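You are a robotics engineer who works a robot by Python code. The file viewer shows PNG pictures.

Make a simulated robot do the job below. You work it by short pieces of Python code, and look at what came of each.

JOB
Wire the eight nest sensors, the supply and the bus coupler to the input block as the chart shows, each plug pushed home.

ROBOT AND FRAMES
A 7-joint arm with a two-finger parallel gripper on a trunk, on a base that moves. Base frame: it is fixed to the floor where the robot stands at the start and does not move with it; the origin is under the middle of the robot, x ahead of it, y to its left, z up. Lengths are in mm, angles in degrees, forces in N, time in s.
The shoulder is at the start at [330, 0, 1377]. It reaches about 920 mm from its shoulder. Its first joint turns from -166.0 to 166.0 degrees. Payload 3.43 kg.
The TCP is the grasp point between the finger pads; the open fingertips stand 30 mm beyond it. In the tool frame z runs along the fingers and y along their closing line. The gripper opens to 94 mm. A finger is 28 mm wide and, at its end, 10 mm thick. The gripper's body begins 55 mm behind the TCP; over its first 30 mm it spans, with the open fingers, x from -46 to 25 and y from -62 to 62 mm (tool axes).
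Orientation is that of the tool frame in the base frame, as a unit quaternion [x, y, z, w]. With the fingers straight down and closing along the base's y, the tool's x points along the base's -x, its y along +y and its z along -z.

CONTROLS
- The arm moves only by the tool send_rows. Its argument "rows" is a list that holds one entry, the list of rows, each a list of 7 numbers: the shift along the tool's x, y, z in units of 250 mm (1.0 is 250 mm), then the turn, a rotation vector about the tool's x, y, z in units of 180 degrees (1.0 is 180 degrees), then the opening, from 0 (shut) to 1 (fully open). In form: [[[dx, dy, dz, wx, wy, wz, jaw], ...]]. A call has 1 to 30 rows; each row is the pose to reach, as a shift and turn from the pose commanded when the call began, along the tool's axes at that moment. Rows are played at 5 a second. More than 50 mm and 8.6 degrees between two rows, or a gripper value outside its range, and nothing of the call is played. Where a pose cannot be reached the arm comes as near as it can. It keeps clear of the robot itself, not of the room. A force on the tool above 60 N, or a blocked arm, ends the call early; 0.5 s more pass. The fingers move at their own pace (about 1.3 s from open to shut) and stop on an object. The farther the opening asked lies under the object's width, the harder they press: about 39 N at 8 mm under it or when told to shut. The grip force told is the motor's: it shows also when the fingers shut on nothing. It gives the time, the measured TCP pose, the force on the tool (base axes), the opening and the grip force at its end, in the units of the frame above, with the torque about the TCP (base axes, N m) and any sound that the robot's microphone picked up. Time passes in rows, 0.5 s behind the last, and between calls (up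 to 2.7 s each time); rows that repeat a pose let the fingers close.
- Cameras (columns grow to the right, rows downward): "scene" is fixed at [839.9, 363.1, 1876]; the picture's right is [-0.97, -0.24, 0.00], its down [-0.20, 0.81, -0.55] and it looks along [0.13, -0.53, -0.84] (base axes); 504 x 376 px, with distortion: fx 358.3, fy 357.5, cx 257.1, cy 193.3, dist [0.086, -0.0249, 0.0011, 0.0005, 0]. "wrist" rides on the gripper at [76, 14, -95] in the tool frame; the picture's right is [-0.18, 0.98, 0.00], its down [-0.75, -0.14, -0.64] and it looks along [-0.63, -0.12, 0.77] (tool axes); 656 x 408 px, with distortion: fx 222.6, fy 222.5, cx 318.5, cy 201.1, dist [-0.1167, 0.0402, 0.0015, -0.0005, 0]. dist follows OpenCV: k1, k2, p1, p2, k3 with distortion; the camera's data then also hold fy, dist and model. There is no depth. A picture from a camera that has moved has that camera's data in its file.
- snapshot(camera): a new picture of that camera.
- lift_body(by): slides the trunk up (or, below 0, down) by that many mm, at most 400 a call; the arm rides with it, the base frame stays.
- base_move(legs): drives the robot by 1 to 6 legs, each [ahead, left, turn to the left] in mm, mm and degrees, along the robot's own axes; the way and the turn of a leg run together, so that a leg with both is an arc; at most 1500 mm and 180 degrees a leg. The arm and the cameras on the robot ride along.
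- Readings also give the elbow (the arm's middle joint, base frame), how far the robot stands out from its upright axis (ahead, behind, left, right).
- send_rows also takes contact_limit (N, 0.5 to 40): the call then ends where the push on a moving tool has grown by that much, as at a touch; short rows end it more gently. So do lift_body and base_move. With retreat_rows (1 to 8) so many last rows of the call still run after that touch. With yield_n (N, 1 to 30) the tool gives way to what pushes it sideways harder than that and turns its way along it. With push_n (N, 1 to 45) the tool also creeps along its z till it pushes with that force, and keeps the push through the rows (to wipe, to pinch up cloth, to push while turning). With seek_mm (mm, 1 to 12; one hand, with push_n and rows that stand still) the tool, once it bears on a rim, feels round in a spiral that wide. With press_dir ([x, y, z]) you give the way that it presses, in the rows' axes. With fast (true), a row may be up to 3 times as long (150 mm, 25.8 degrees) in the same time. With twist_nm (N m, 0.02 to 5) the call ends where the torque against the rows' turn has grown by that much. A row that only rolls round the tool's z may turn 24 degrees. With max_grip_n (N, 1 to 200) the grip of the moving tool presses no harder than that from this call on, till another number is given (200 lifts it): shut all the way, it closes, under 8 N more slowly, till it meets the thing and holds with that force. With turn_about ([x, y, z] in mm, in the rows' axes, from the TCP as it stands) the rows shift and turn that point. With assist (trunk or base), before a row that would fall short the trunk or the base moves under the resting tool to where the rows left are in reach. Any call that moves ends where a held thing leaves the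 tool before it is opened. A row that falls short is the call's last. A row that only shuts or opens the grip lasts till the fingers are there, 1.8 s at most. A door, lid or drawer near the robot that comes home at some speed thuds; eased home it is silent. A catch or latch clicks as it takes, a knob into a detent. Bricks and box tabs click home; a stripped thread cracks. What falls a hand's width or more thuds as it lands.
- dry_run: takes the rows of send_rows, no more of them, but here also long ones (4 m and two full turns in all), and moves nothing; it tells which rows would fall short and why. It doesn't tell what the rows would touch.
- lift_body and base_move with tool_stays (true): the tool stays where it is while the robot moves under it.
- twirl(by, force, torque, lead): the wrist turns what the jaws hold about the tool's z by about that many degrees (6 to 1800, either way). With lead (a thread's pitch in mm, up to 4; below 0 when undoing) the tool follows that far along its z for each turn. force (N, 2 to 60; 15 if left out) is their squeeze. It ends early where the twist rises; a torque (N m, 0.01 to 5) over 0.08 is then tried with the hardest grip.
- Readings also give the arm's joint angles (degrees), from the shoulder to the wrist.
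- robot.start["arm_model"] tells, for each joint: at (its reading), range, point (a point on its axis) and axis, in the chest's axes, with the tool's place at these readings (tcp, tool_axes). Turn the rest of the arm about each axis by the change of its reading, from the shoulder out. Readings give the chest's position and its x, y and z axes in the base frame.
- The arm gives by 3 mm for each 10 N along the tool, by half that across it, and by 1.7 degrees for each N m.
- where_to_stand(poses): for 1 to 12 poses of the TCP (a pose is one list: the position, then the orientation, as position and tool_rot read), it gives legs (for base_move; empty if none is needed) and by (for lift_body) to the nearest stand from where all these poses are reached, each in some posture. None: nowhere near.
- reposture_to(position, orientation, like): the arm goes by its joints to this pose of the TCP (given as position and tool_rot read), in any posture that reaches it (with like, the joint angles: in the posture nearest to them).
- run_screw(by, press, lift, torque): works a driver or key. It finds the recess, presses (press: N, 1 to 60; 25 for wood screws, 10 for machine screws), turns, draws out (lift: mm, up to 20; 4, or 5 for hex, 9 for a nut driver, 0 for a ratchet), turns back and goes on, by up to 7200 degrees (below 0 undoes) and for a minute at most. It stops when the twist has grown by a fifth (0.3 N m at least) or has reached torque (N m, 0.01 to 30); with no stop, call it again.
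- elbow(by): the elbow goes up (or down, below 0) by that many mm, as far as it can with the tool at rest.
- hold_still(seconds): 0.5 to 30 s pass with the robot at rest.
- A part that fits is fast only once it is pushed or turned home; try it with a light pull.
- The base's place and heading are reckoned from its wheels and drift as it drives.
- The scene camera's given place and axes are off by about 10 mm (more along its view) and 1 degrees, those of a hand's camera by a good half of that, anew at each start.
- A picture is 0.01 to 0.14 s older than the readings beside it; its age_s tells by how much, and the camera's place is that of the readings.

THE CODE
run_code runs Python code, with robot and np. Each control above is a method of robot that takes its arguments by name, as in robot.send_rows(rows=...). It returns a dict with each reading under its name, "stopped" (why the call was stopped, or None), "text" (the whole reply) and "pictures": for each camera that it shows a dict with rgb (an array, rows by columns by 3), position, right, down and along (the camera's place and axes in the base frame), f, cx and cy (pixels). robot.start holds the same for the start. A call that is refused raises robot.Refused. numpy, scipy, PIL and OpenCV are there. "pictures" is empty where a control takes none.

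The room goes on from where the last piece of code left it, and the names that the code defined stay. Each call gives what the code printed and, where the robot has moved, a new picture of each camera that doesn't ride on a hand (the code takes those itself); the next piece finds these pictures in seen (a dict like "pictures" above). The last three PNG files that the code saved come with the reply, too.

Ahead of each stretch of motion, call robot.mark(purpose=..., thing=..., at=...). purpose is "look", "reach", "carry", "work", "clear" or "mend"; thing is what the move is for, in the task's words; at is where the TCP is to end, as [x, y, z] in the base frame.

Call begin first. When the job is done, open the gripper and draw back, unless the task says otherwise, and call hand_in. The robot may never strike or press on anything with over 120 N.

Request:
begin()

```text
The code runs in /workdir/runs/start0.
time_s: 0.0
position: [496.9, -374.6, 1114.9]
tool_rot: [0.0, 1.0, 0.0, 0.0]
force: [-0.8, -0.5, -0.4]
ft_torque: [0.01, 0.01, 0.05]
width: 94.2
finger_force: 0.0
joint angles: [124.0, 68.9, -88.8, 132.4, 74.8, -104.9, 6.2]
elbow: [168.1, -305.0, 1243.8]
trunk travel left (down, up): [-572.0, 38.0]
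robot x, y, heading: [1.6, 0.7, -0.1]
stands out: [554.0, 450.0, 290.0, 436.0]
chest position: [329.5, 0.2, 1376.8]
chest axes: [[1.0, 0.0, -0.0001], [0.0, 1.0, 0.0001], [0.0001, -0.0001, 1.0]]
at 0 s; pictures: scene
```

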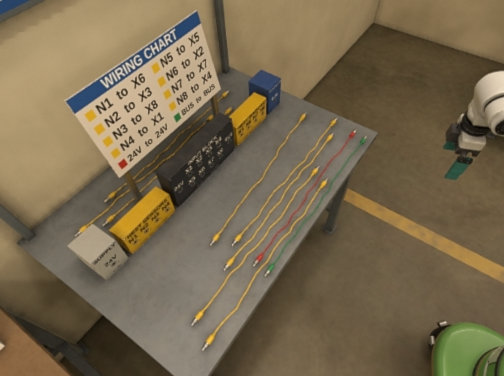

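```python
from PIL import Image
import json
print({k:(v if k not in('pictures',) else None) for k,v in robot.start.items()})
for c in ['scene','wrist']:
    r=robot.snapshot(camera=c)
    p=r['pictures'][c]
    print({k:v for k,v in p.items() if k!='rgb'})
    im=Image.fromarray(p['rgb']); s=3 if c=='scene' else 2
    im.resize((im.width*s,im.height*s),Image.LANCZOS).save(c+'.png')
```

```text
{'stopped': None, 'text': 'time_s: 0.0\nposition: [496.9, -374.6, 1114.9]\ntool_rot: [0.0, 1.0, 0.0, 0.0]\nforce: [-0.8, -0.5, -0.4]\nft_torque: [0.01, 0.01, 0.05]\nwidth: 94.2\nfinger_force: 0.0\njoint angles: [124.0, 68.9, -88.8, 132.4, 74.8, -104.9, 6.2]\nelbow: [168.1, -305.0, 1243.8]\ntrunk travel left (down, up): [-572.0, 38.0]\nrobot x, y, heading: [1.6, 0.7, -0.1]\nstands out: [554.0, 450.0, 290.0, 436.0]\nchest position: [329.5, 0.2, 1376.8]\nchest axes: [[1.0, 0.0, -0.0001], [0.0, 1.0, 0.0001], [0.0001, -0.0001, 1.0]]', 'time_s': 0.0, 'position': [496.9, -374.6, 1114.9], 'tool_rot': [0.0, 1.0, 0.0, 0.0], 'force': [-0.8, -0.5, -0.4], 'ft_torque': [0.01, 0.01, 0.05], 'width': 94.2, 'finger_force': 0.0, 'joint angles': [124.0, 68.9, -88.8, 132.4, 74.8, -104.9, 6.2], 'elbow': [168.1, -305.0, 1243.8], 'trunk travel left (down, up)': [-572.0, 38.0], 'robot x, y, heading': [1.6, 0.7, -0.1], 'stands out': [554.0, 450.0, 290.0, 436.0], 'chest position': [329.5, 0.2, 1376.8], 'chest axes': [[1.0, 0.0, -0.0001], [0.0, 1.0, 0.0001], [0.0001, -0.0001, 1.0]], 'pictures': None, 'arm_model': {'at': [124.0, 68.9, -88.85, 132.38, 74.82, -104.87, 6.17], 'range': [[-164.0, 164.0], [-66.0, 124.0], [-147.0, 147.0], [2.0, 147.0], [-164.0, 164.0], [-115.0, 115.0], [-172.0, 172.0]], 'point': [[-0.1, 0.1, 100.2], [-0.1, 0.1, 0.2], [-58.2, -86.0, -39.8], [-162.7, -308.0, -132.6], [-55.1, -332.8, -115.1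], [166.8, -373.8, -57.7], [166.8, -373.8, -127.7]], 'axis': [[0.0001, -0.0001, -1.0], [-0.8291, 0.5591, -0.0001], [-0.5216, -0.7735, -0.36], [-0.218, -0.2871, 0.9328], [0.9609, 0.104, 0.2566], [0.1076, -0.9942, -0.0001], [0.0001, 0.0001, -1.0]], 'slides': [False, False, False, False, False, False, False], 'tcp': [166.8, -373.8, -262.7], 'tool_axes': [[-1.0, -0.0001, -0.0001], [-0.0001, 1.0, 0.0001], [0.0001, 0.0001, -1.0]]}}
{'position': array([ 839.9,  363.1, 1876. ]), 'right': array([-0.9717, -0.2364,  0.    ]), 'down': array([-0.1975,  0.8119, -0.5494]), 'along': array([ 0.1299, -0.5338, -0.8356]), 'f': 358.3, 'cx': 257.1, 'cy': 193.3, 'fy': 357.5, 'dist': array([ 0.086 , -0.0249,  0.0011,  0.0005,  0.    ]), 'model': 'radial', 'age_s': 0.083}
{'position': array([ 419.9, -359.6, 1208.3]), 'right': array([0.1832, 0.9831, 0.001 ]), 'down': array([ 0.7533, -0.1411,  0.6424]), 'along': array([ 0.6317, -0.1169, -0.7664]), 'f': 222.6, 'cx': 318.5, 'cy': 201.1, 'fy': 222.5, 'dist': array([-0.1167,  0.0402,  0.0015, -0.0005,  0.    ]), 'model': 'radial', 'age_s': 0.02}
at 0 s; pictures: scene.png, wrist.png
```

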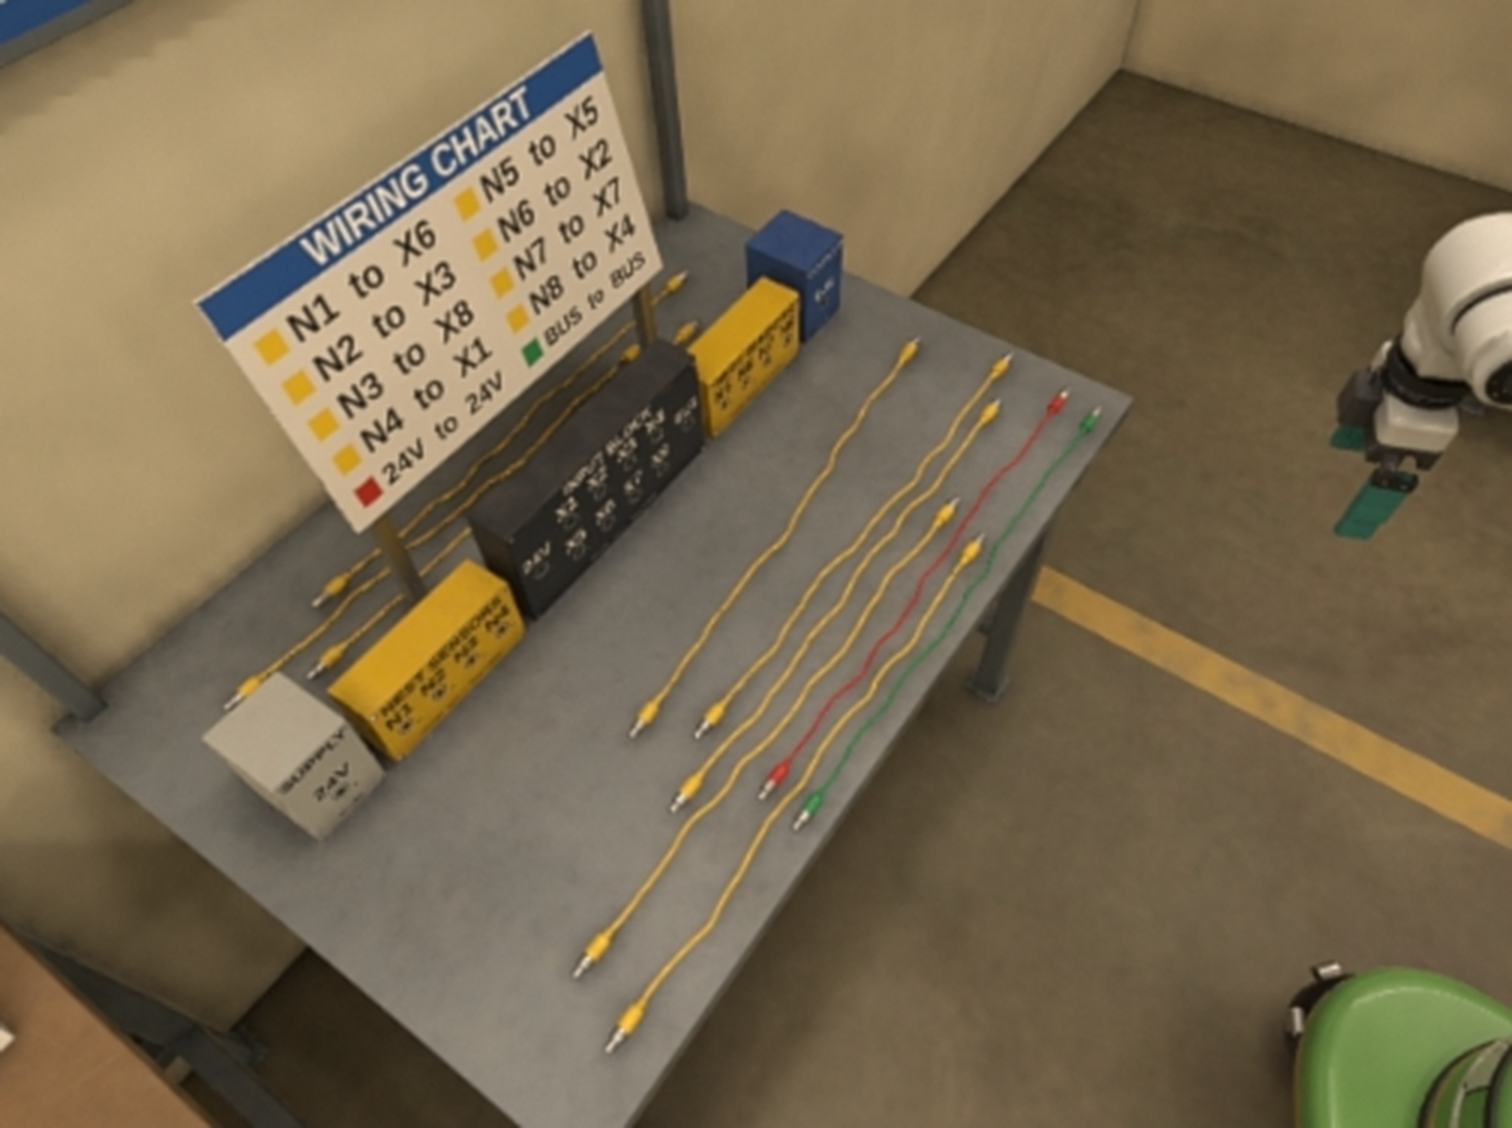

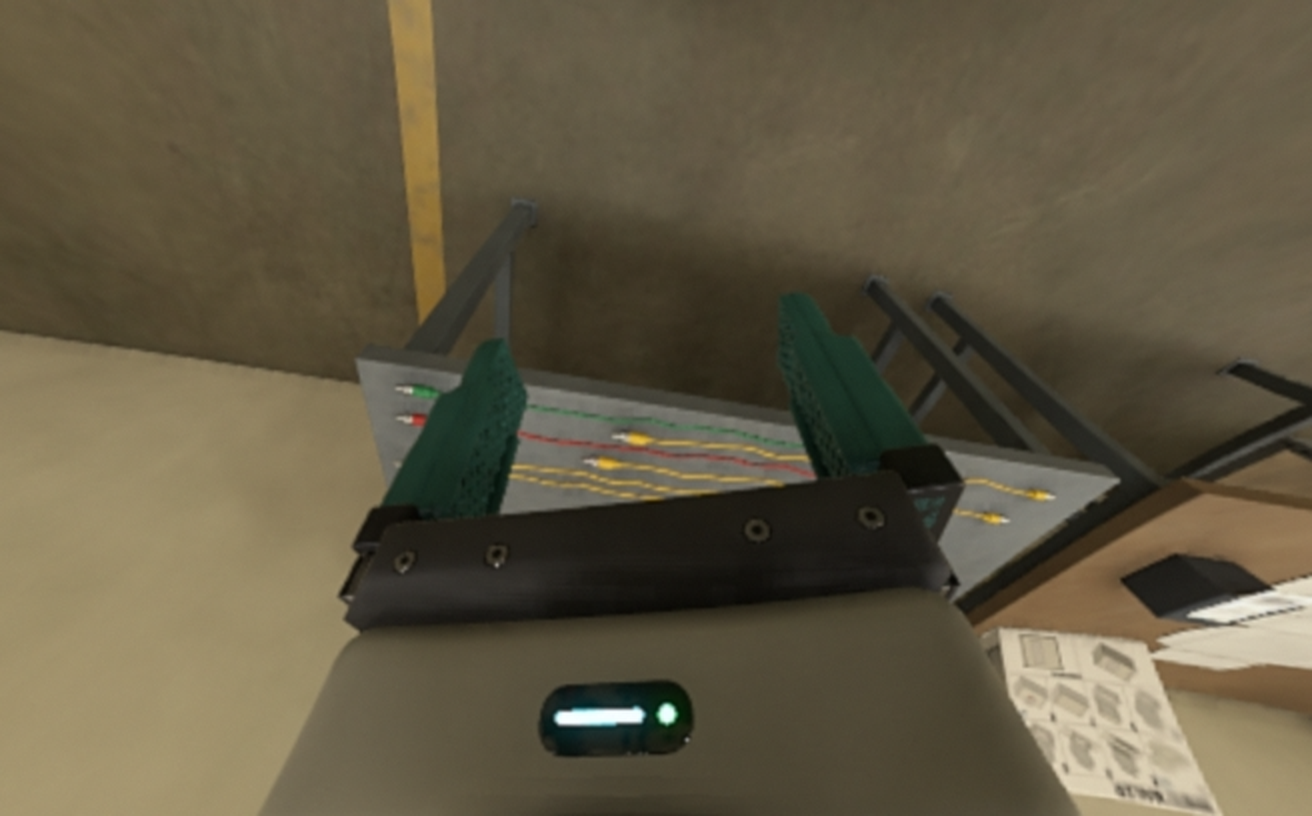

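```python
import cv2
from scipy.spatial.transform import Rotation as Rot
np.set_printoptions(precision=1,suppress=True,linewidth=150)
def Kmat(p): return np.array([[p['f'],0,p['cx']],[0,p.get('fy',p['f']),p['cy']],[0,0,1.]])
def Rcam(p):
    R=np.array([p['right'],p['down'],p['along']],float)
    u,s,vt=np.linalg.svd(R); return u@vt
def ray(p,uv):
    n=cv2.undistortPointsIter(np.array([[uv]],float),Kmat(p),np.array(p['dist'],float),None,None,(3,100,1e-9))[0,0]
    d=Rcam(p).T@np.array([n[0],n[1],1.]); return np.array(p['position'],float),d/np.linalg.norm(d)
def onz(p,uv,z):
    o,d=ray(p,uv); return o+d*(z-o[2])/d[2]
def onplane(p,uv,P0,n):
    o,d=ray(p,uv); return o+d*np.dot(np.array(P0)-o,n)/np.dot(d,n)
def proj(p,X):
    X=np.atleast_2d(np.array(X,float)); c=(X-p['position'])@Rcam(p).T
    return cv2.projectPoints(c,np.zeros(3),np.zeros(3),Kmat(p),np.array(p['dist'],float))[0][:,0]
def tri(obs):
    A=np.zeros((3,3));b=np.zeros(3);rs=[ray(p,uv) for p,uv in obs]
    for o,d in rs:
        M=np.eye(3)-np.outer(d,d);A+=M;b+=M@o
    X=np.linalg.solve(A,b)
    return X,[np.linalg.norm(np.cross(X-o,d)) for o,d in rs]
def crop(p,box,s,name,grid=True):
    from PIL import ImageDraw
    rgb=p['rgb'] if isinstance(p,dict) else p
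    x0,y0,x1,y1=box
    im=Image.fromarray(rgb).crop(box).resize(((x1-x0)*s,(y1-y0)*s),Image.BICUBIC)
    if grid:
        d=ImageDraw.Draw(im)
        st=10 if s>=6 else 20
        for x in range((x0//st+1)*st,x1,st):
            X=(x-x0+.5)*s; d.line([X,0,X,8],fill=(255,255,255)); d.text((X+2,8),str(x),fill=(0,255,255))
        for y in range((y0//st+1)*st,y1,st):
            Y=(y-y0+.5)*s; d.line([0,Y,8,Y],fill=(255,255,255)); d.text((10,Y-5),str(y),fill=(0,255,255))
    im.save(name); return im
def avgsnap(c,n=6):
    ps=[robot.snapshot(camera=c)['pictures'][c] for i in range(n)]
    p=dict(ps[-1]); p['rgb']=np.round(np.mean([q['rgb'].astype(float) for q in ps],0)).astype(np.uint8); return p
S0=avgsnap('scene',10); W0=avgsnap('wrist',10)
def up(u,s): return (np.array(u,float)+.5)/s-.5
pairs={'corner':((1132,400),(357,360)),'green':((1088,423),(424,393)),'red':((1057,404),(420,421)),'y5r':((972,550),(636,439)),'y4r':((945,513),(607,463)),'y5l':((630,1020),(1038,494)),'y4l':((598,948),(991,518)),'foot':((988,693),(524,210))}
for k,(a,b) in pairs.items():
    print(k,tri([(S0,up(a,3)),(W0,up(b,2))]))
crop(S0,(60,130,220,290),8,'a.png');crop(S0,(150,60,300,210),8,'b.png');crop(S0,(50,0,240,190),6,'c.png')
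```

```text
corner (array([ 616.4, -695.9,  828.5]), [np.float64(4.517224970718444), np.float64(4.517224970718237)])
green (array([ 668.8, -640.3,  832.6]), [np.float64(5.251229203226112), np.float64(5.251229203226039)])
red (array([ 709.4, -668.4,  828.7]), [np.float64(5.565050480033515), np.float64(5.565050480033675)])
y5r (array([ 786.6, -422.4,  820.5]), [np.float64(10.353705954515155), np.float64(10.353705954515327)])
y4r (array([ 825. , -468.5,  819.6]), [np.float64(8.236242814292767), np.float64(8.236242814292446)])
y5l (array([1032.9,  172. ,  804.4]), [np.float64(18.184803616309765), np.float64(18.18480361630981)])
y4l (array([1083.2,  116.1,  804.1]), [np.float64(18.997582588210946), np.float64(18.997582588210765)])
foot (array([ 678.9, -686.6,   31.9]), [np.float64(25.574189817293984), np.float64(25.5741898172938)])
at 0 s; pictures: a.png, b.png, c.png
```

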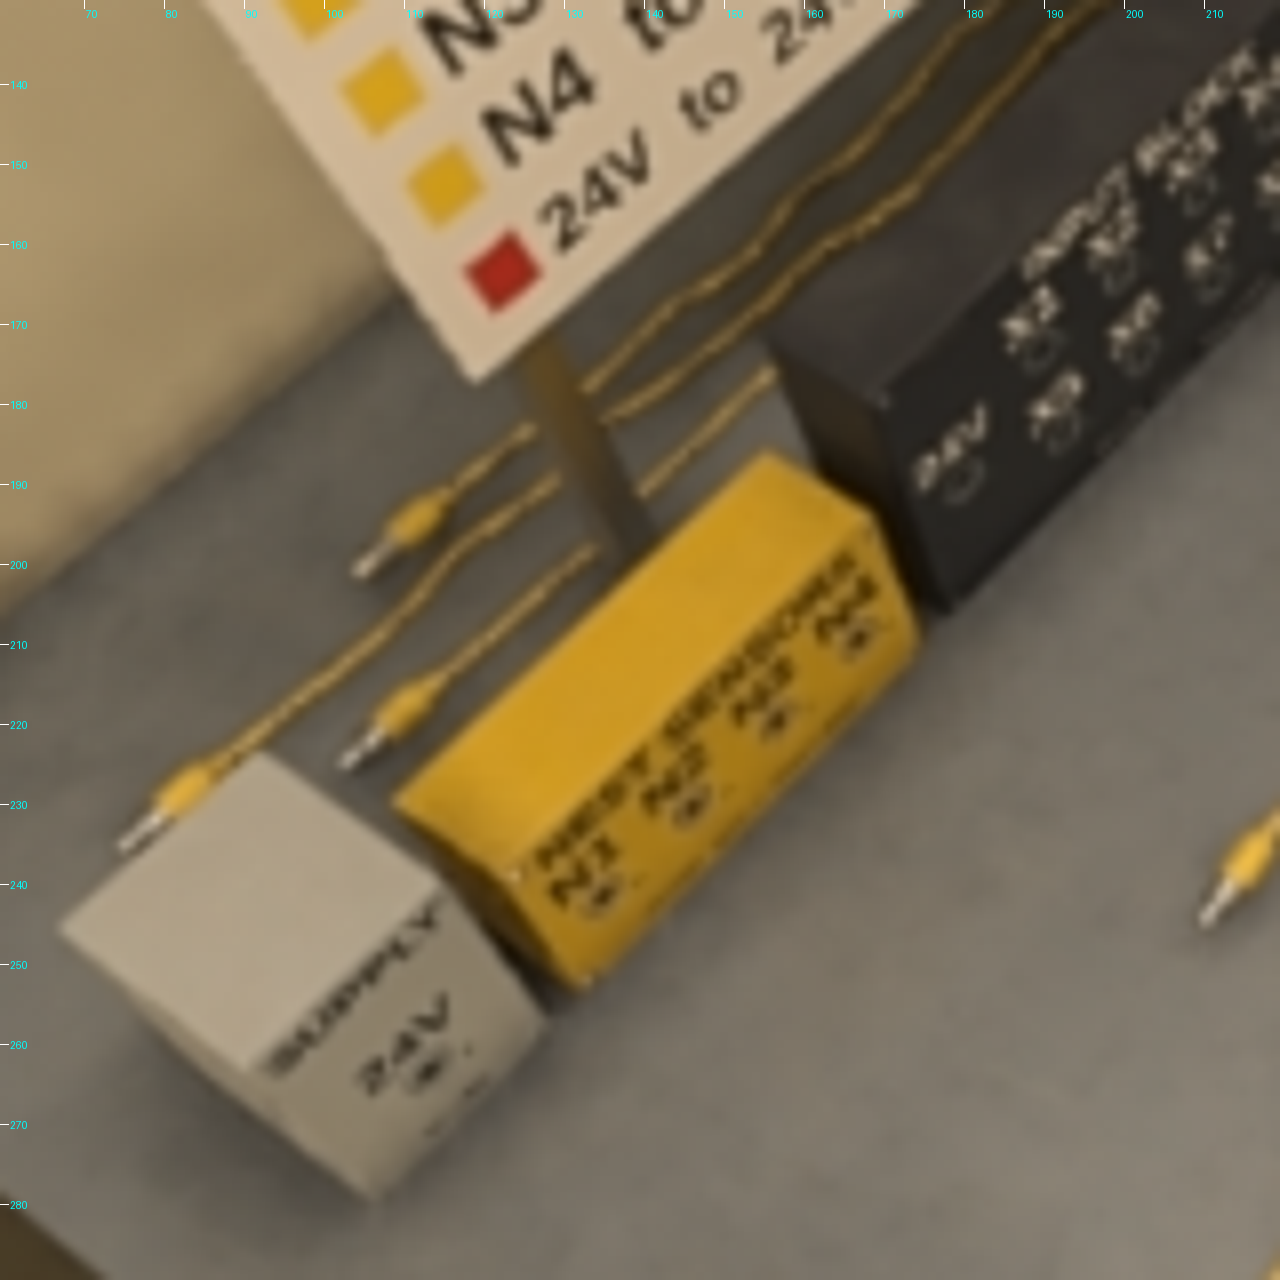

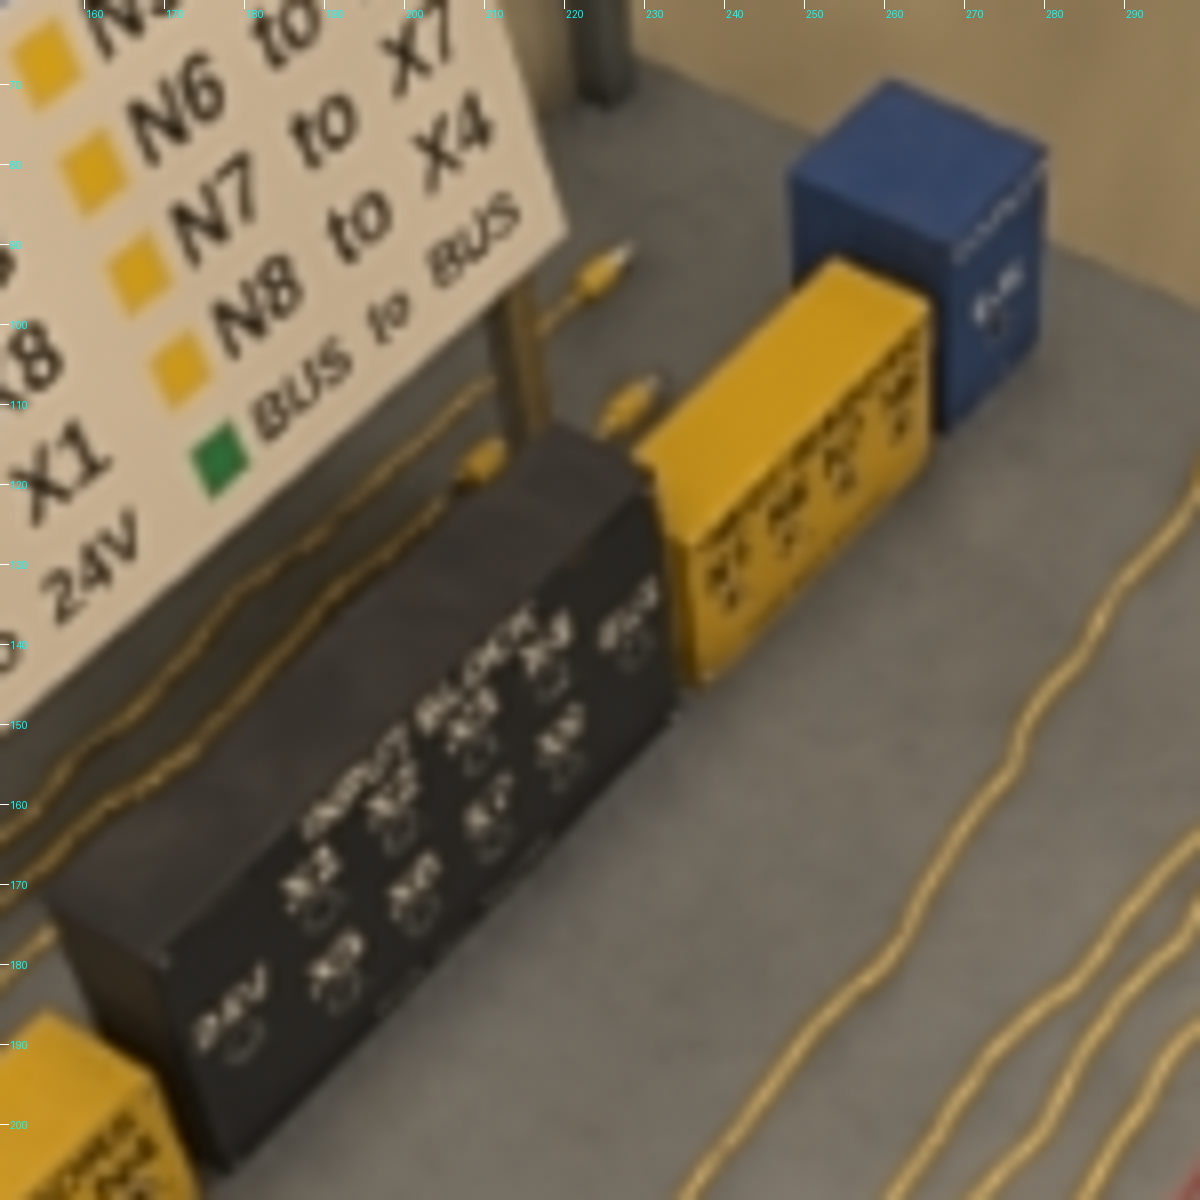

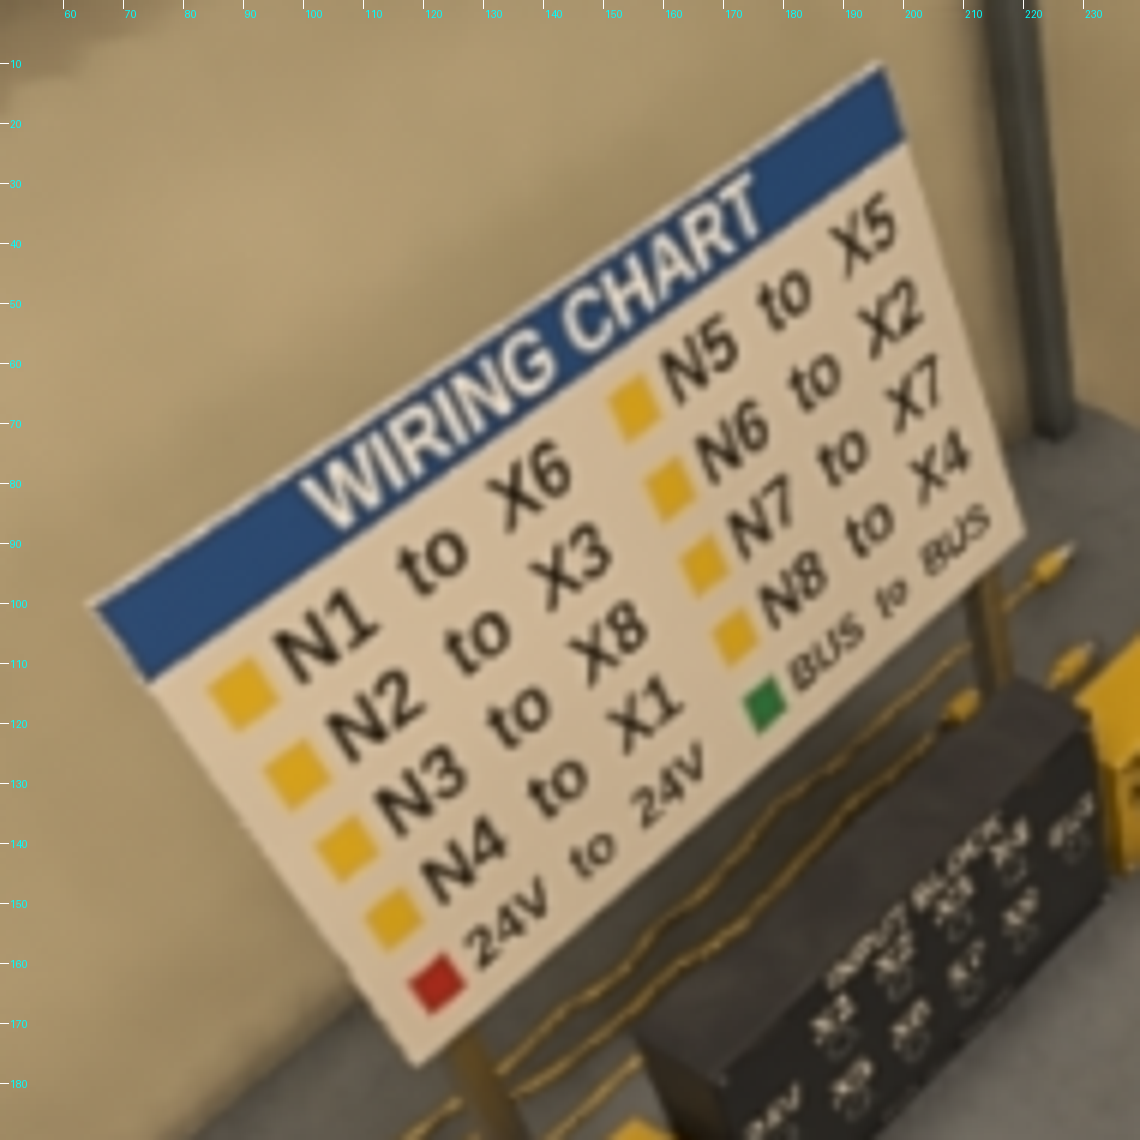

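```python
from PIL import ImageDraw
ZT=820
pts={'fr_corner':(1132,400),'bl_corner':(52,728),'front_edge':(625,1126),'left_edge':(520,1126),'br_corner':(690,203)}
for k,v in pts.items(): print(k,onz(S0,up(v,3),ZT))
for k,v in {'sup_l':(106.3,279.5),'sup_r':(127.8,257.5),'n1l':(132,253.5),'n4r':(175,210),'ibl':(178,206.5),'ibr':(234.5,149),'n5l':(236.5,145.5),'n8r':(266,116),'cl':(268,114),'cr':(279.5,102.5)}.items(): print(k,onz(S0,v,ZT))
def ortho(p,O,ex,ey,xr,yr,sc=1.0):
    xs=np.arange(xr[0],xr[1],1/sc);ys=np.arange(yr[1],yr[0],-1/sc)
    XX,YY=np.meshgrid(xs,ys)
    P=np.array(O)+XX[...,None]*np.array(ex)+YY[...,None]*np.array(ey)
    Pf=P.reshape(-1,3)
    c=(Pf-p['position'])@Rcam(p).T
    x=c[:,0]/c[:,2];y=c[:,1]/c[:,2];r2=x*x+y*y;k1,k2,p1,p2,k3=p['dist']
    f=1+k1*r2+k2*r2*r2
    u=p['f']*(x*f+2*p1*x*y+p2*(r2+2*x*x))+p['cx'];v=p.get('fy',p['f'])*(y*f+p1*(r2+2*y*y)+2*p2*x*y)+p['cy']
    bad=(c[:,2]<=1)|(r2>4.5);u[bad]=-10;v[bad]=-10
    return cv2.remap(p['rgb'],u.reshape(XX.shape).astype(np.float32),v.reshape(XX.shape).astype(np.float32),cv2.INTER_CUBIC)
def orthoimg(p,O,ex,ey,xr,yr,sc,name,st=100):
    im=Image.fromarray(ortho(p,O,ex,ey,xr,yr,sc));d=ImageDraw.Draw(im)
    for x in np.arange(np.ceil(xr[0]/st)*st,xr[1],st):
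        X=(x-xr[0])*sc;d.text((X+2,2),str(int(x)),fill=(0,255,255));d.line([X,0,X,10],fill=(0,255,255))
        for y in np.arange(np.ceil(yr[0]/st)*st,yr[1],st):
            Y=(yr[1]-y)*sc;d.line([X-2,Y,X+2,Y],fill=(0,255,255));d.line([X,Y-2,X,Y+2],fill=(0,255,255))
    for y in np.arange(np.ceil(yr[0]/st)*st,yr[1],st):
        Y=(yr[1]-y)*sc;d.text((2,Y-12),str(int(y)),fill=(0,255,255))
    if name: im.save(name)
    return im
orthoimg(S0,[0,0,ZT],[1,0,0],[0,1,0],(300,1900),(-1200,500),0.8,'a.png')
```

```text
fr_corner [ 614.8 -698.1  820. ]
bl_corner [1693.9   45.8  820. ]
front_edge [994.3 269.2 820. ]
left_edge [1082.7  289.7  820. ]
br_corner [1287. -948.  820.]
sup_l [1370.2   96.2  820. ]
sup_r [1339.2   16.9  820. ]
n1l [1332.4    1.6  820. ]
n4r [1259.8 -179.2  820. ]
ibl [1254.9 -194.7  820. ]
ibr [1136.4 -489.1  820. ]
n5l [1133.7 -507.9  820. ]
n8r [1058.4 -689.1  820. ]
cl [1053.  -702.2  820. ]
cr [1020.9 -779.3  820. ]
at 0 s; pictures: a.png
```

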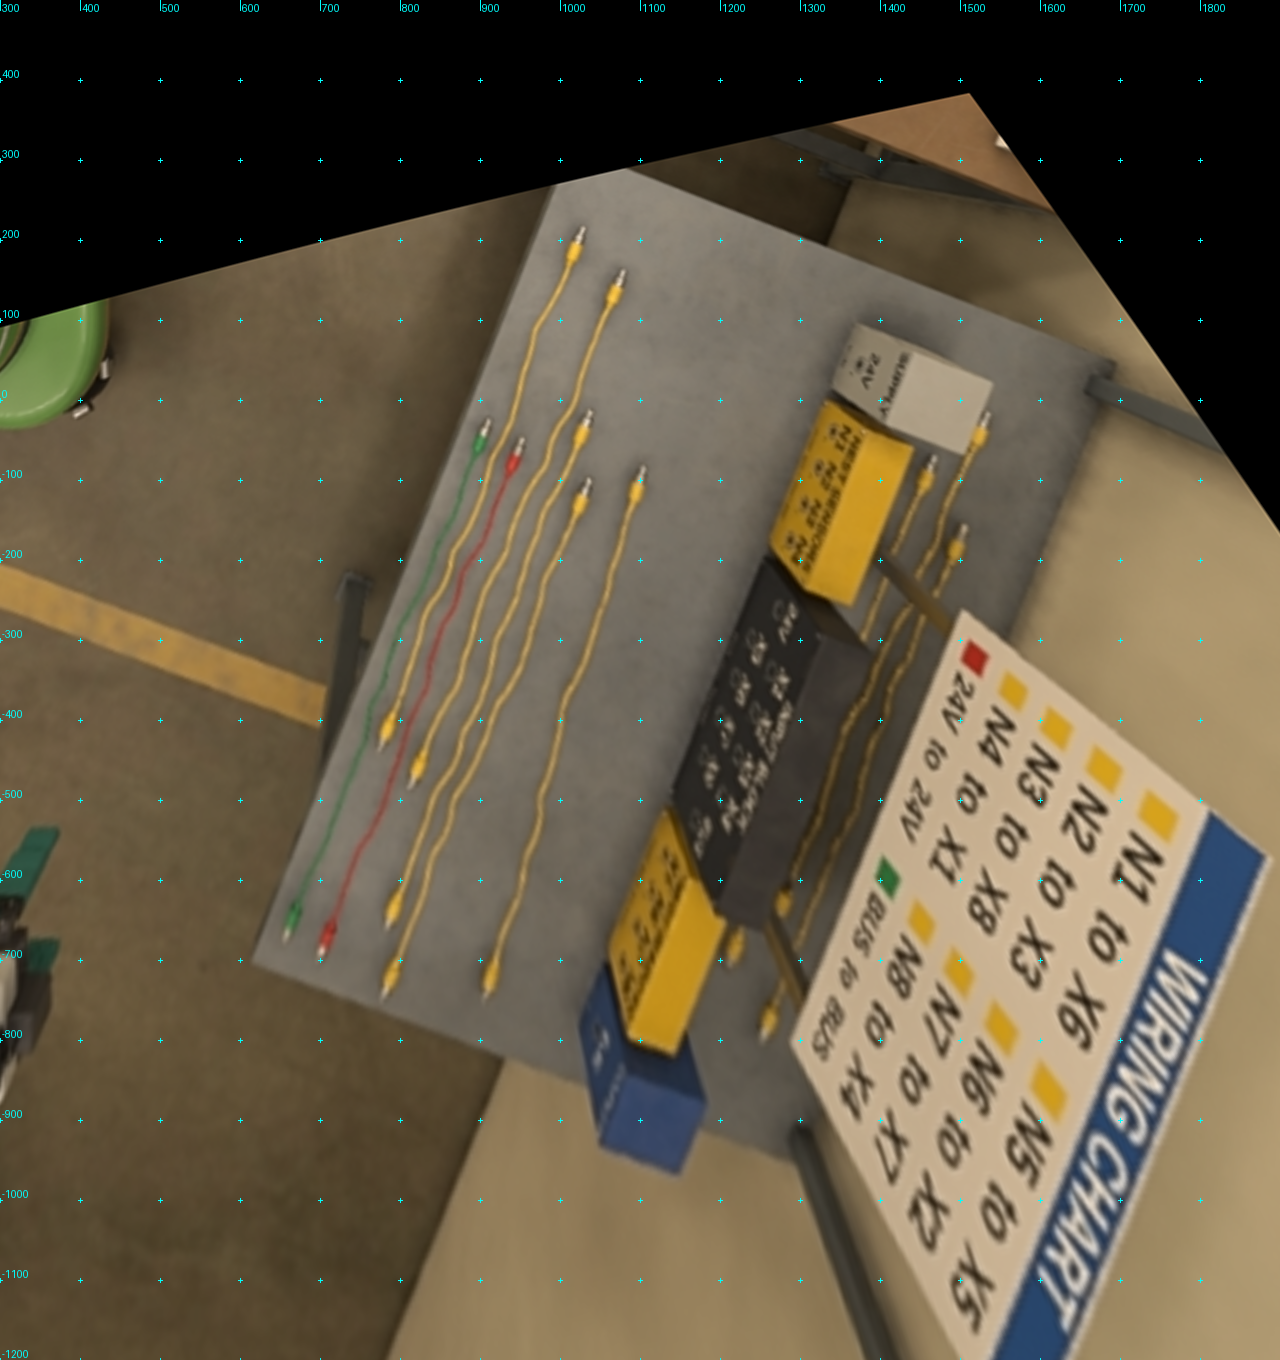

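```python
TH=np.radians(-21.7)
U=np.array([np.cos(TH),np.sin(TH),0]);V=np.array([-np.sin(TH),np.cos(TH),0]);Z=np.array([0,0,1.])
def B(X): X=np.array(X,float); return np.array([X@U,X@V,X[...,2]]).T
def Wd(b): b=np.array(b,float); return b[...,0:1]*U+b[...,1:2]*V+b[...,2:3]*Z
for k,v in pts.items(): print(k,B(onz(S0,up(v,3),ZT)))
for k,v in {'sup_l':(106.3,279.5),'sup_r':(127.8,257.5),'n1l':(132,253.5),'n4r':(175,210),'ibl':(178,206.5),'ibr':(234.5,149),'n5l':(236.5,145.5),'n8r':(266,116),'cl':(268,114),'cr':(279.5,102.5)}.items(): print(k,B(onz(S0,v,ZT)))
orthoimg(S0,[0,0,ZT],-V,U,(-800,600),(700,1800),1.0,'a.png')
orthoimg(S0,Wd([1238,0,0]),-V,Z,(-700,450),(780,1100),1.3,'b.png',50)
```

```text
fr_corner [ 829.3 -421.3  820. ]
bl_corner [1556.9  668.9  820. ]
front_edge [824.3 617.8 820. ]
left_edge [898.8 669.5 820. ]
br_corner [1546.3 -404.9  820. ]
sup_l [1237.5  596.   820. ]
sup_r [1238.1  510.9  820. ]
n1l [1237.4  494.2  820. ]
n4r [1236.8  299.3  820. ]
ibl [1237.9  283.1  820. ]
ibr [1236.7  -34.2  820. ]
n5l [1241.1  -52.7  820. ]
n8r [1238.2 -248.9  820. ]
cl [1238.  -263.1  820. ]
cr [1236.7 -346.6  820. ]
at 0 s; pictures: a.png, b.png
```

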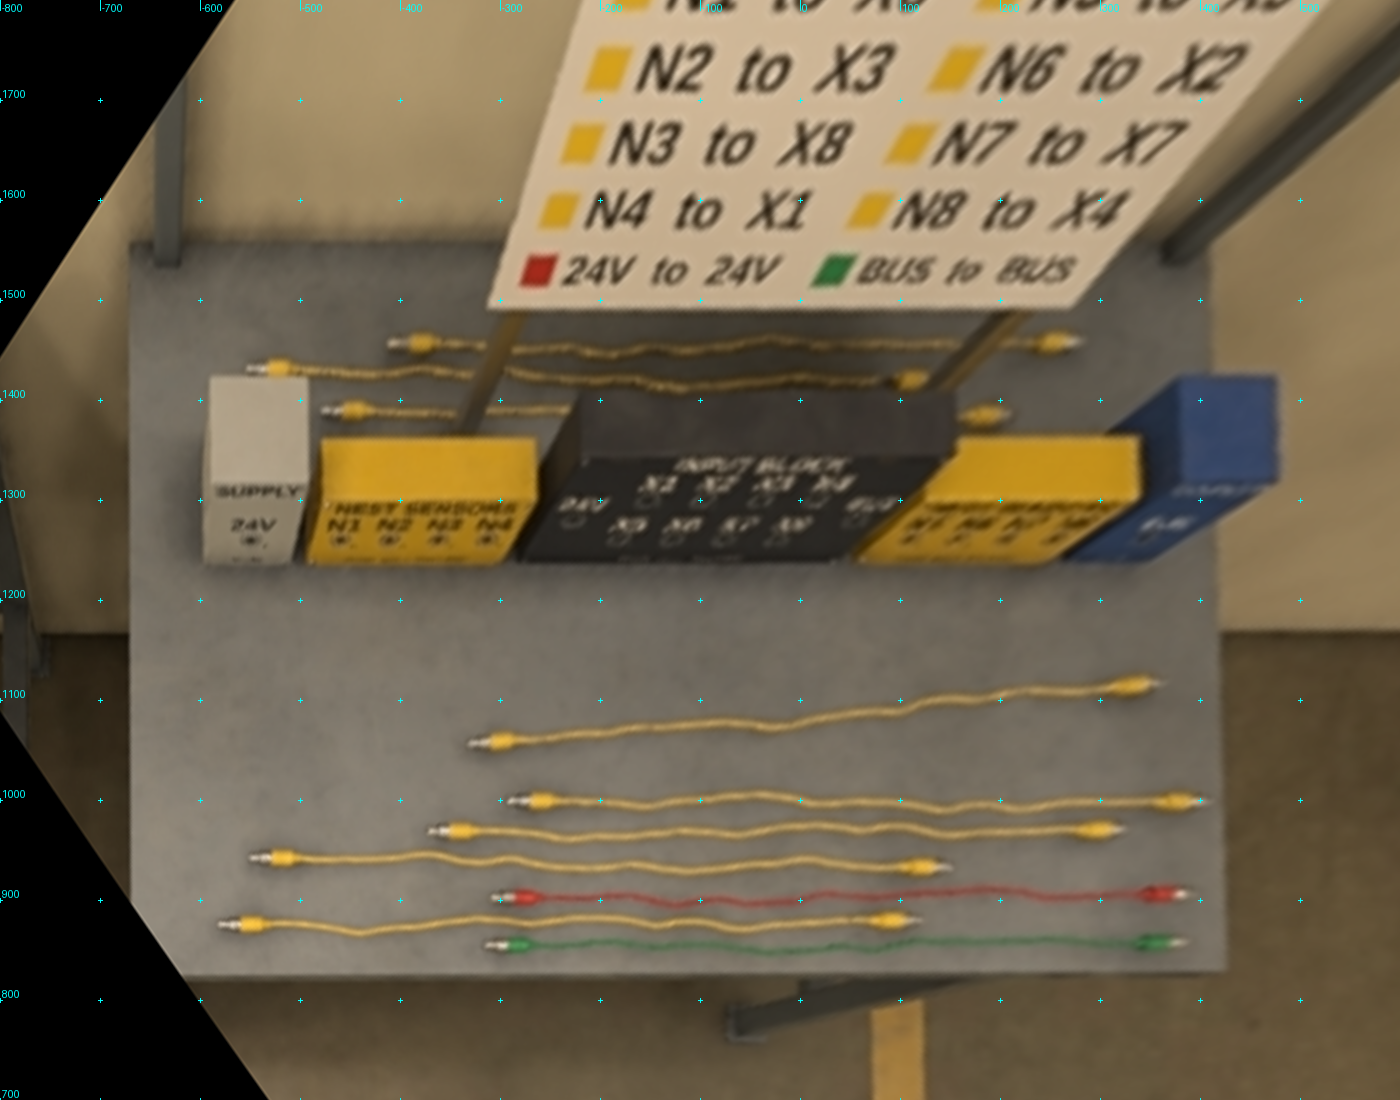

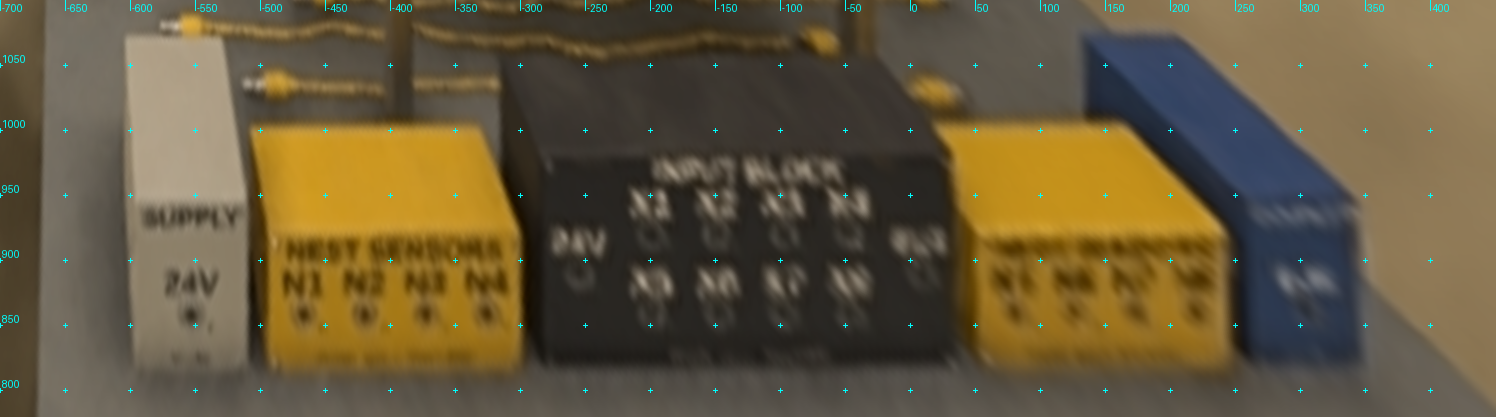

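```python
for uc in (1300,1330,1350,1370):
    print(uc,[B(onplane(S0,q,Wd([uc,0,0]),U)) for q in [(64.5,100),(196.5,10),(220.5,89),(119,177.5),(127,174),(138,197),(213,96),(215,114)]])
for z in (100,200,300,400): print(z,[onz(S0,up(q,3),z) for q in [(1295,1060),(1310,1000),(1400,968),(1330,972),(1297,1020)]])
# box backs
print([B(onz(S0,q,z)) for q,z in [((67,245.5),950),((92,223.5),950),((108.5,230),925),((155,186),925),((155,172),982),((261,69),950),((248,81),950)]])
def toolR(yaw,tilt):
    # yaw: plug direction in the bench frame (0 = into the boxes, +90 = left); tilt: fingers lean toward that direction
    d=np.cos(np.radians(yaw))*U+np.sin(np.radians(yaw))*V;t=np.radians(tilt)
    z=d*np.sin(t)-Z*np.cos(t);x=-d*np.cos(t)-Z*np.sin(t)
    return np.column_stack([x,np.cross(z,x),z])
def P7(b,yaw,tilt): return [float(a) for a in list(Wd(b))+list(Rot.from_matrix(toolR(yaw,tilt)).as_quat())]
poses=[P7([1205,554,877],0,30),P7([1205,-303,877],0,30),P7([876,540,848],90,30),P7([858,-350,848],-90,30),P7([855,275,848],90,30),P7([881,-85,848],-90,30),P7([1115,-325,848],-90,30)]
r=robot.where_to_stand(poses=poses);print(r['text'])
r=robot.where_to_stand(poses=poses+[P7([1432,522,848],90,0),P7([1458,-255,848],-90,0)]);print(r['text'])
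```

```text
1300 [array([1300. ,  408.6, 1352.7]), array([1300. ,   -4.1, 1350.6]), array([1300. ,  -61.2, 1058.4]), array([1300. ,  389.2, 1059.7]), array([1300. ,  364.2, 1048.5]), array([1300. ,  366.7,  930.8]), array([1300. ,  -21.2, 1057.2]), array([1300. ,  -19.1,  978.3])]
1330 [array([1330. ,  397.6, 1328.6]), array([1330. ,  -34. , 1326.5]), array([1330. ,  -93.7, 1020.9]), array([1330. ,  377.3, 1022.2]), array([1330. ,  351.2, 1010.6]), array([1330. ,  353.8,  887.4]), array([1330. ,  -51.9, 1019.6]), array([1330. ,  -49.7,  937.2])]
1350 [array([1350. ,  390.3, 1312.6]), array([1350. ,  -54. , 1310.5]), array([1350. , -115.4,  995.9]), array([1350. ,  369.4,  997.2]), array([1350. ,  342.5,  985.3]), array([1350. ,  345.2,  858.5]), array([1350. ,  -72.4,  994.6]), array([1350. ,  -70.1,  909.7])]
1370 [array([1370. ,  383. , 1296.6]), array([1370. ,  -73.9, 1294.4]), array([1370. , -137.1,  970.9]), array([1370. ,  361.5,  972.3]), array([1370. ,  333.9,  960. ]), array([1370. ,  336.6,  829.6]), array([1370. ,  -92.9,  969.5]), array([1370. ,  -90.5,  882.2])]
100 [array([ 156.4, -123.7,  100. ]), array([ 131.2, -217. ,  100. ]), array([  -2.8, -301.4,  100. ]), array([  99.9, -267.7,  100. ]), array([ 151.2, -182.2,  100. ])]
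200 [array([194.9, -96.3, 200. ]), array([ 171.1, -184.4,  200. ]), array([  44.7, -264. ,  200. ]), array([ 141.6, -232.2,  200. ]), array([ 190. , -151.5,  200. ])]
300 [array([233.4, -68.9, 300. ]), array([ 211. , -151.7,  300. ]), array([  92.1, -226.6,  300. ]), array([ 183.2, -196.7,  300. ]), array([ 228.8, -120.8,  300. ])]
400 [array([271.9, -41.5, 400. ]), array([ 250.9, -119. ,  400. ]), array([ 139.6, -189.2,  400. ]), array([ 224.9, -161.1,  400. ]), array([267.5, -90.1, 400. ])]
[array([1327.4,  596.8,  950. ]), array([1326.7,  512.2,  950. ]), array([1289.3,  496. ,  925. ]), array([1290.8,  304.3,  925. ]), array([1289.2,  286.7,  982. ]), array([1328.3, -339.4,  950. ]), array([1328.6, -252.5,  950. ])]
legs: [[450.0, -150.0, 0.0]]
by: -100.0
legs: [[675.0, -300.0, 0.0]]
by: -200.0
at 0 s; pictures: scene
```

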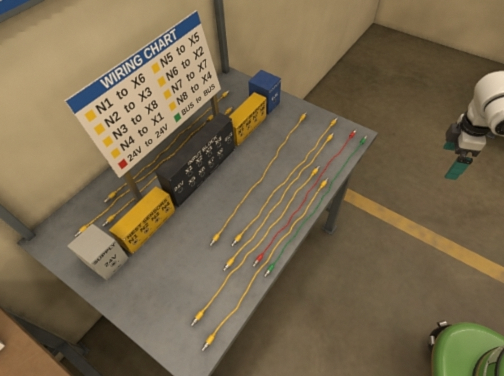

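```python
from scipy.optimize import least_squares
AM=robot.start['arm_model']
AQ=np.array(AM['at']);AP=np.array(AM['point']);AA=np.array(AM['axis']);AR=np.array(AM['range'])
def fk(q):
    R=np.eye(3);t=np.zeros(3);pts=[]
    for i in range(7):
        pts.append(R@AP[i]+t)
        Ri=Rot.from_rotvec(AA[i]/np.linalg.norm(AA[i])*np.radians(q[i]-AQ[i])).as_matrix()
        t=t+R@(AP[i]-Ri@AP[i]);R=R@Ri
    return R@np.array(AM['tcp'])+t,R@np.array(AM['tool_axes']).T,np.array(pts)
def ik(p,R,q0,w=0.05):
    mid=AR.mean(1);half=(AR[:,1]-AR[:,0])/2
    def f(q):
        a,b,_=fk(q)
        return np.r_[a-p,Rot.from_matrix(b@R.T).as_rotvec()*300,w*(q-q0)*0.2,2*((q-mid)/half)**3]
    s=least_squares(f,q0,bounds=(AR[:,0],AR[:,1]));return s.x,np.linalg.norm(s.fun[:6])
RB=np.column_stack([U,V,Z])
tests=[([1205,554,877],0,30),([1205,200,877],0,30),([1205,-303,877],0,30),([876,540,848],90,30),([858,-350,848],-90,30),([855,275,848],90,30),([881,-85,848],-90,30),([1115,-325,848],-90,30),([1058,290,848],90,30)]
for sh in ([730,125,1300],[700,125,1250],[730,125,1377]):
    print(sh)
    for b,y,t in tests:
        q,e=ik(np.array(b)-sh,RB.T@toolR(y,t),np.array([60,60,-70,110,60,-80,0.]))
        print(b,y,q,round(e,1),fk(q)[2][3]+sh)
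```

```text
[730, 125, 1300]
[1205, 554, 877] 0 [-15.7  46.9 -75.6  73.9  15.2 -86.4  85.4] 0.0 [ 987.2  235.  1053.8]
[1205, 200, 877] 0 [ 43.6   8.4 -70.3 112.3  -5.8 -88.4  27.1] 0.0 [802.6 104.6 935.1]
[1205, -303, 877] 0 [ 83.7  47.2 -73.8  81.   51.3 -66.2 -12.4] 0.0 [ 796.2 -148.8 1056. ]
[876, 540, 848] 90 [  20.    27.  -115.8  119.4   17.2  -76.5   15.5] 0.0 [886.2 104.1 962.4]
[858, -350, 848] -90 [ 83.6   5.4 -23.4 104.8 -12.5 -83.5  28.7] 0.0 [752.4  57.9 934.2]
[855, 275, 848] 90 [  72.3   54.6 -147.   145.1   33.5  -67.3   -3.3] 58.6 [ 835.8 -139.3 1059.6]
[881, -85, 848] -90 [ 76.1 -32.3 -34.6 130.3 -37.3 -79.   40. ] 0.0 [709.3 297.3 970.2]
[1115, -325, 848] -90 [ 66.8  27.9 -47.4  78.8  -7.7 -87.2  68.6] 0.0 [832.5 -44.6 984.5]
[1058, 290, 848] 90 [  66.4   45.5 -120.7  126.4   49.1  -69.   -22. ] 0.0 [ 859.9  -92.2 1026.5]
[700, 125, 1250]
[1205, 554, 877] 0 [-13.2  55.8 -80.6  75.7  24.7 -87.6  86.8] 0.0 [ 993.6  231.6 1046.7]
[1205, 200, 877] 0 [ 50.3  34.6 -91.6 115.8  12.6 -92.1  51.4] 0.0 [862.6 -12.5 944.3]
[1205, -303, 877] 0 [ 80.5  54.  -74.5  81.3  55.5 -67.4  -7.2] 0.0 [ 786.  -171.  1040.6]
[876, 540, 848] 90 [  14.5   33.9 -107.7  124.5   24.7  -80.8   18.3] 0.0 [900. 110. 936.]
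[858, -350, 848] -90 [ 80.7   9.8 -25.4 108.6 -12.6 -92.4  31.9] 0.0 [731.3  32.6 890.4]
[855, 275, 848] 90 [  67.3   60.9 -147.   147.    28.4  -60.6    4.7] 32.7 [ 837.6 -152.  1042.3]
[881, -85, 848] -90 [ 87.7 -29.5 -50.  133.8 -42.3 -87.9  35.6] 0.0 [722.  288.  915.6]
[1115, -325, 848] -90 [ 62.6  33.2 -45.6  79.6  -5.  -93.3  69.4] 0.0 [827.2 -62.7 954.4]
[1058, 290, 848] 90 [  60.2   50.1 -111.1  128.2   56.3  -71.9  -19. ] 0.0 [ 867.5  -97.1 1002.2]
[730, 125, 1377]
[1205, 554, 877] 0 [-21.4  42.5 -71.9  60.   10.4 -74.9  85.3] 0.0 [ 958.3  253.  1111.7]
[1205, 200, 877] 0 [ 45.1   3.  -68.6 101.3  -9.3 -74.9  24.4] 0.0 [ 777.9  126.3 1007.5]
[1205, -303, 877] 0 [ 78.   42.1 -68.9  68.5  49.  -58.9 -20.8] 0.0 [ 817.8 -120.7 1111. ]
[876, 540, 848] 90 [  2.1  -9.8 -68.8 105.4   3.6 -74.5 -25.9] 0.0 [ 681.5  161.8 1009.3]
[858, -350, 848] -90 [ 84.    3.5 -23.4  93.3 -13.8 -70.4  31.3] 0.0 [ 750.7   70.1 1009. ]
[855, 275, 848] 90 [  72.5   49.4 -147.   130.9   38.1  -61.   -13.1] 78.6 [ 827.8 -118.  1112. ]
[881, -85, 848] -90 [ 69.6 -31.9 -27.3 117.7 -36.1 -67.9  49. ] 0.0 [ 687.5  288.  1044.5]
[1115, -325, 848] -90 [ 68.2  28.5 -54.6  66.3  -6.2 -75.3  75.6] 0.0 [ 830.9  -45.6 1061.5]
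[1058, 290, 848] 90 [  69.5   38.9 -125.2  114.8   45.8  -63.5  -30.9] 0.0 [ 834.2  -66.9 1075.1]
at 0 s; pictures: none, as the robot has not moved
```

```python
LOG=[]
def show(r,keys=('time_s','stopped','force','width','finger_force','joint angles','elbow')):
    p=np.array(r['position']);R=Rot.from_quat(r['tool_rot']).as_matrix()
    print('bench',B(p),{k:r.get(k) for k in keys})
    ex=[l for l in r['text'].split('\n') if l.split(':')[0] not in ('time_s','position','tool_rot','force','ft_torque','width','finger_force','joint angles','elbow','trunk travel left (down, up)','robot x, y, heading','stands out','chest position','chest axes')]
    if ex: print('  ',ex)
tgt=Wd([400,125,0])[:2]-np.array([1.6,0.7]);th=np.radians(-21.6)
c,s=np.cos(-th/2),np.sin(-th/2);al=np.array([[c,-s],[s,c]])@tgt/(np.sin(th/2)/(th/2))
print(al)
robot.mark(purpose='reach',thing='first yellow lead',at=[float(a) for a in Wd([897,-250,1115])])
r=robot.base_move(legs=[[float(al[0]),float(al[1]),-21.6]]);print(r['text']);LAST=r
W1=avgsnap('wrist',6);Image.fromarray(W1['rgb']).resize((1312,816),Image.LANCZOS).save('a.png')
```

```text
[417.4  46.4]
time_s: 3.6
position: [749.2, -556.8, 1114.1]
tool_rot: [0.182, 0.983, 0.0, -0.001]
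force: [-0.4, 0.7, 0.3]
ft_torque: [-0.01, -0.01, 0.03]
width: 94.2
finger_force: 0.1
joint angles: [124.0, 68.9, -88.8, 132.4, 74.8, -104.9, 6.2]
elbow: [463.2, -379.9, 1248.3]
trunk travel left (down, up): [-572.0, 38.0]
robot x, y, heading: [415.8, -32.9, -21.0]
stands out: [554.0, 450.0, 294.0, 436.0]
chest position: [726.3, -148.6, 1377.9]
chest axes: [[0.9341, -0.3571, 0.0002], [0.3571, 0.9341, 0.0001], [-0.0002, 0.0, 1.0]]
at 4 s; pictures: scene, a.png
```

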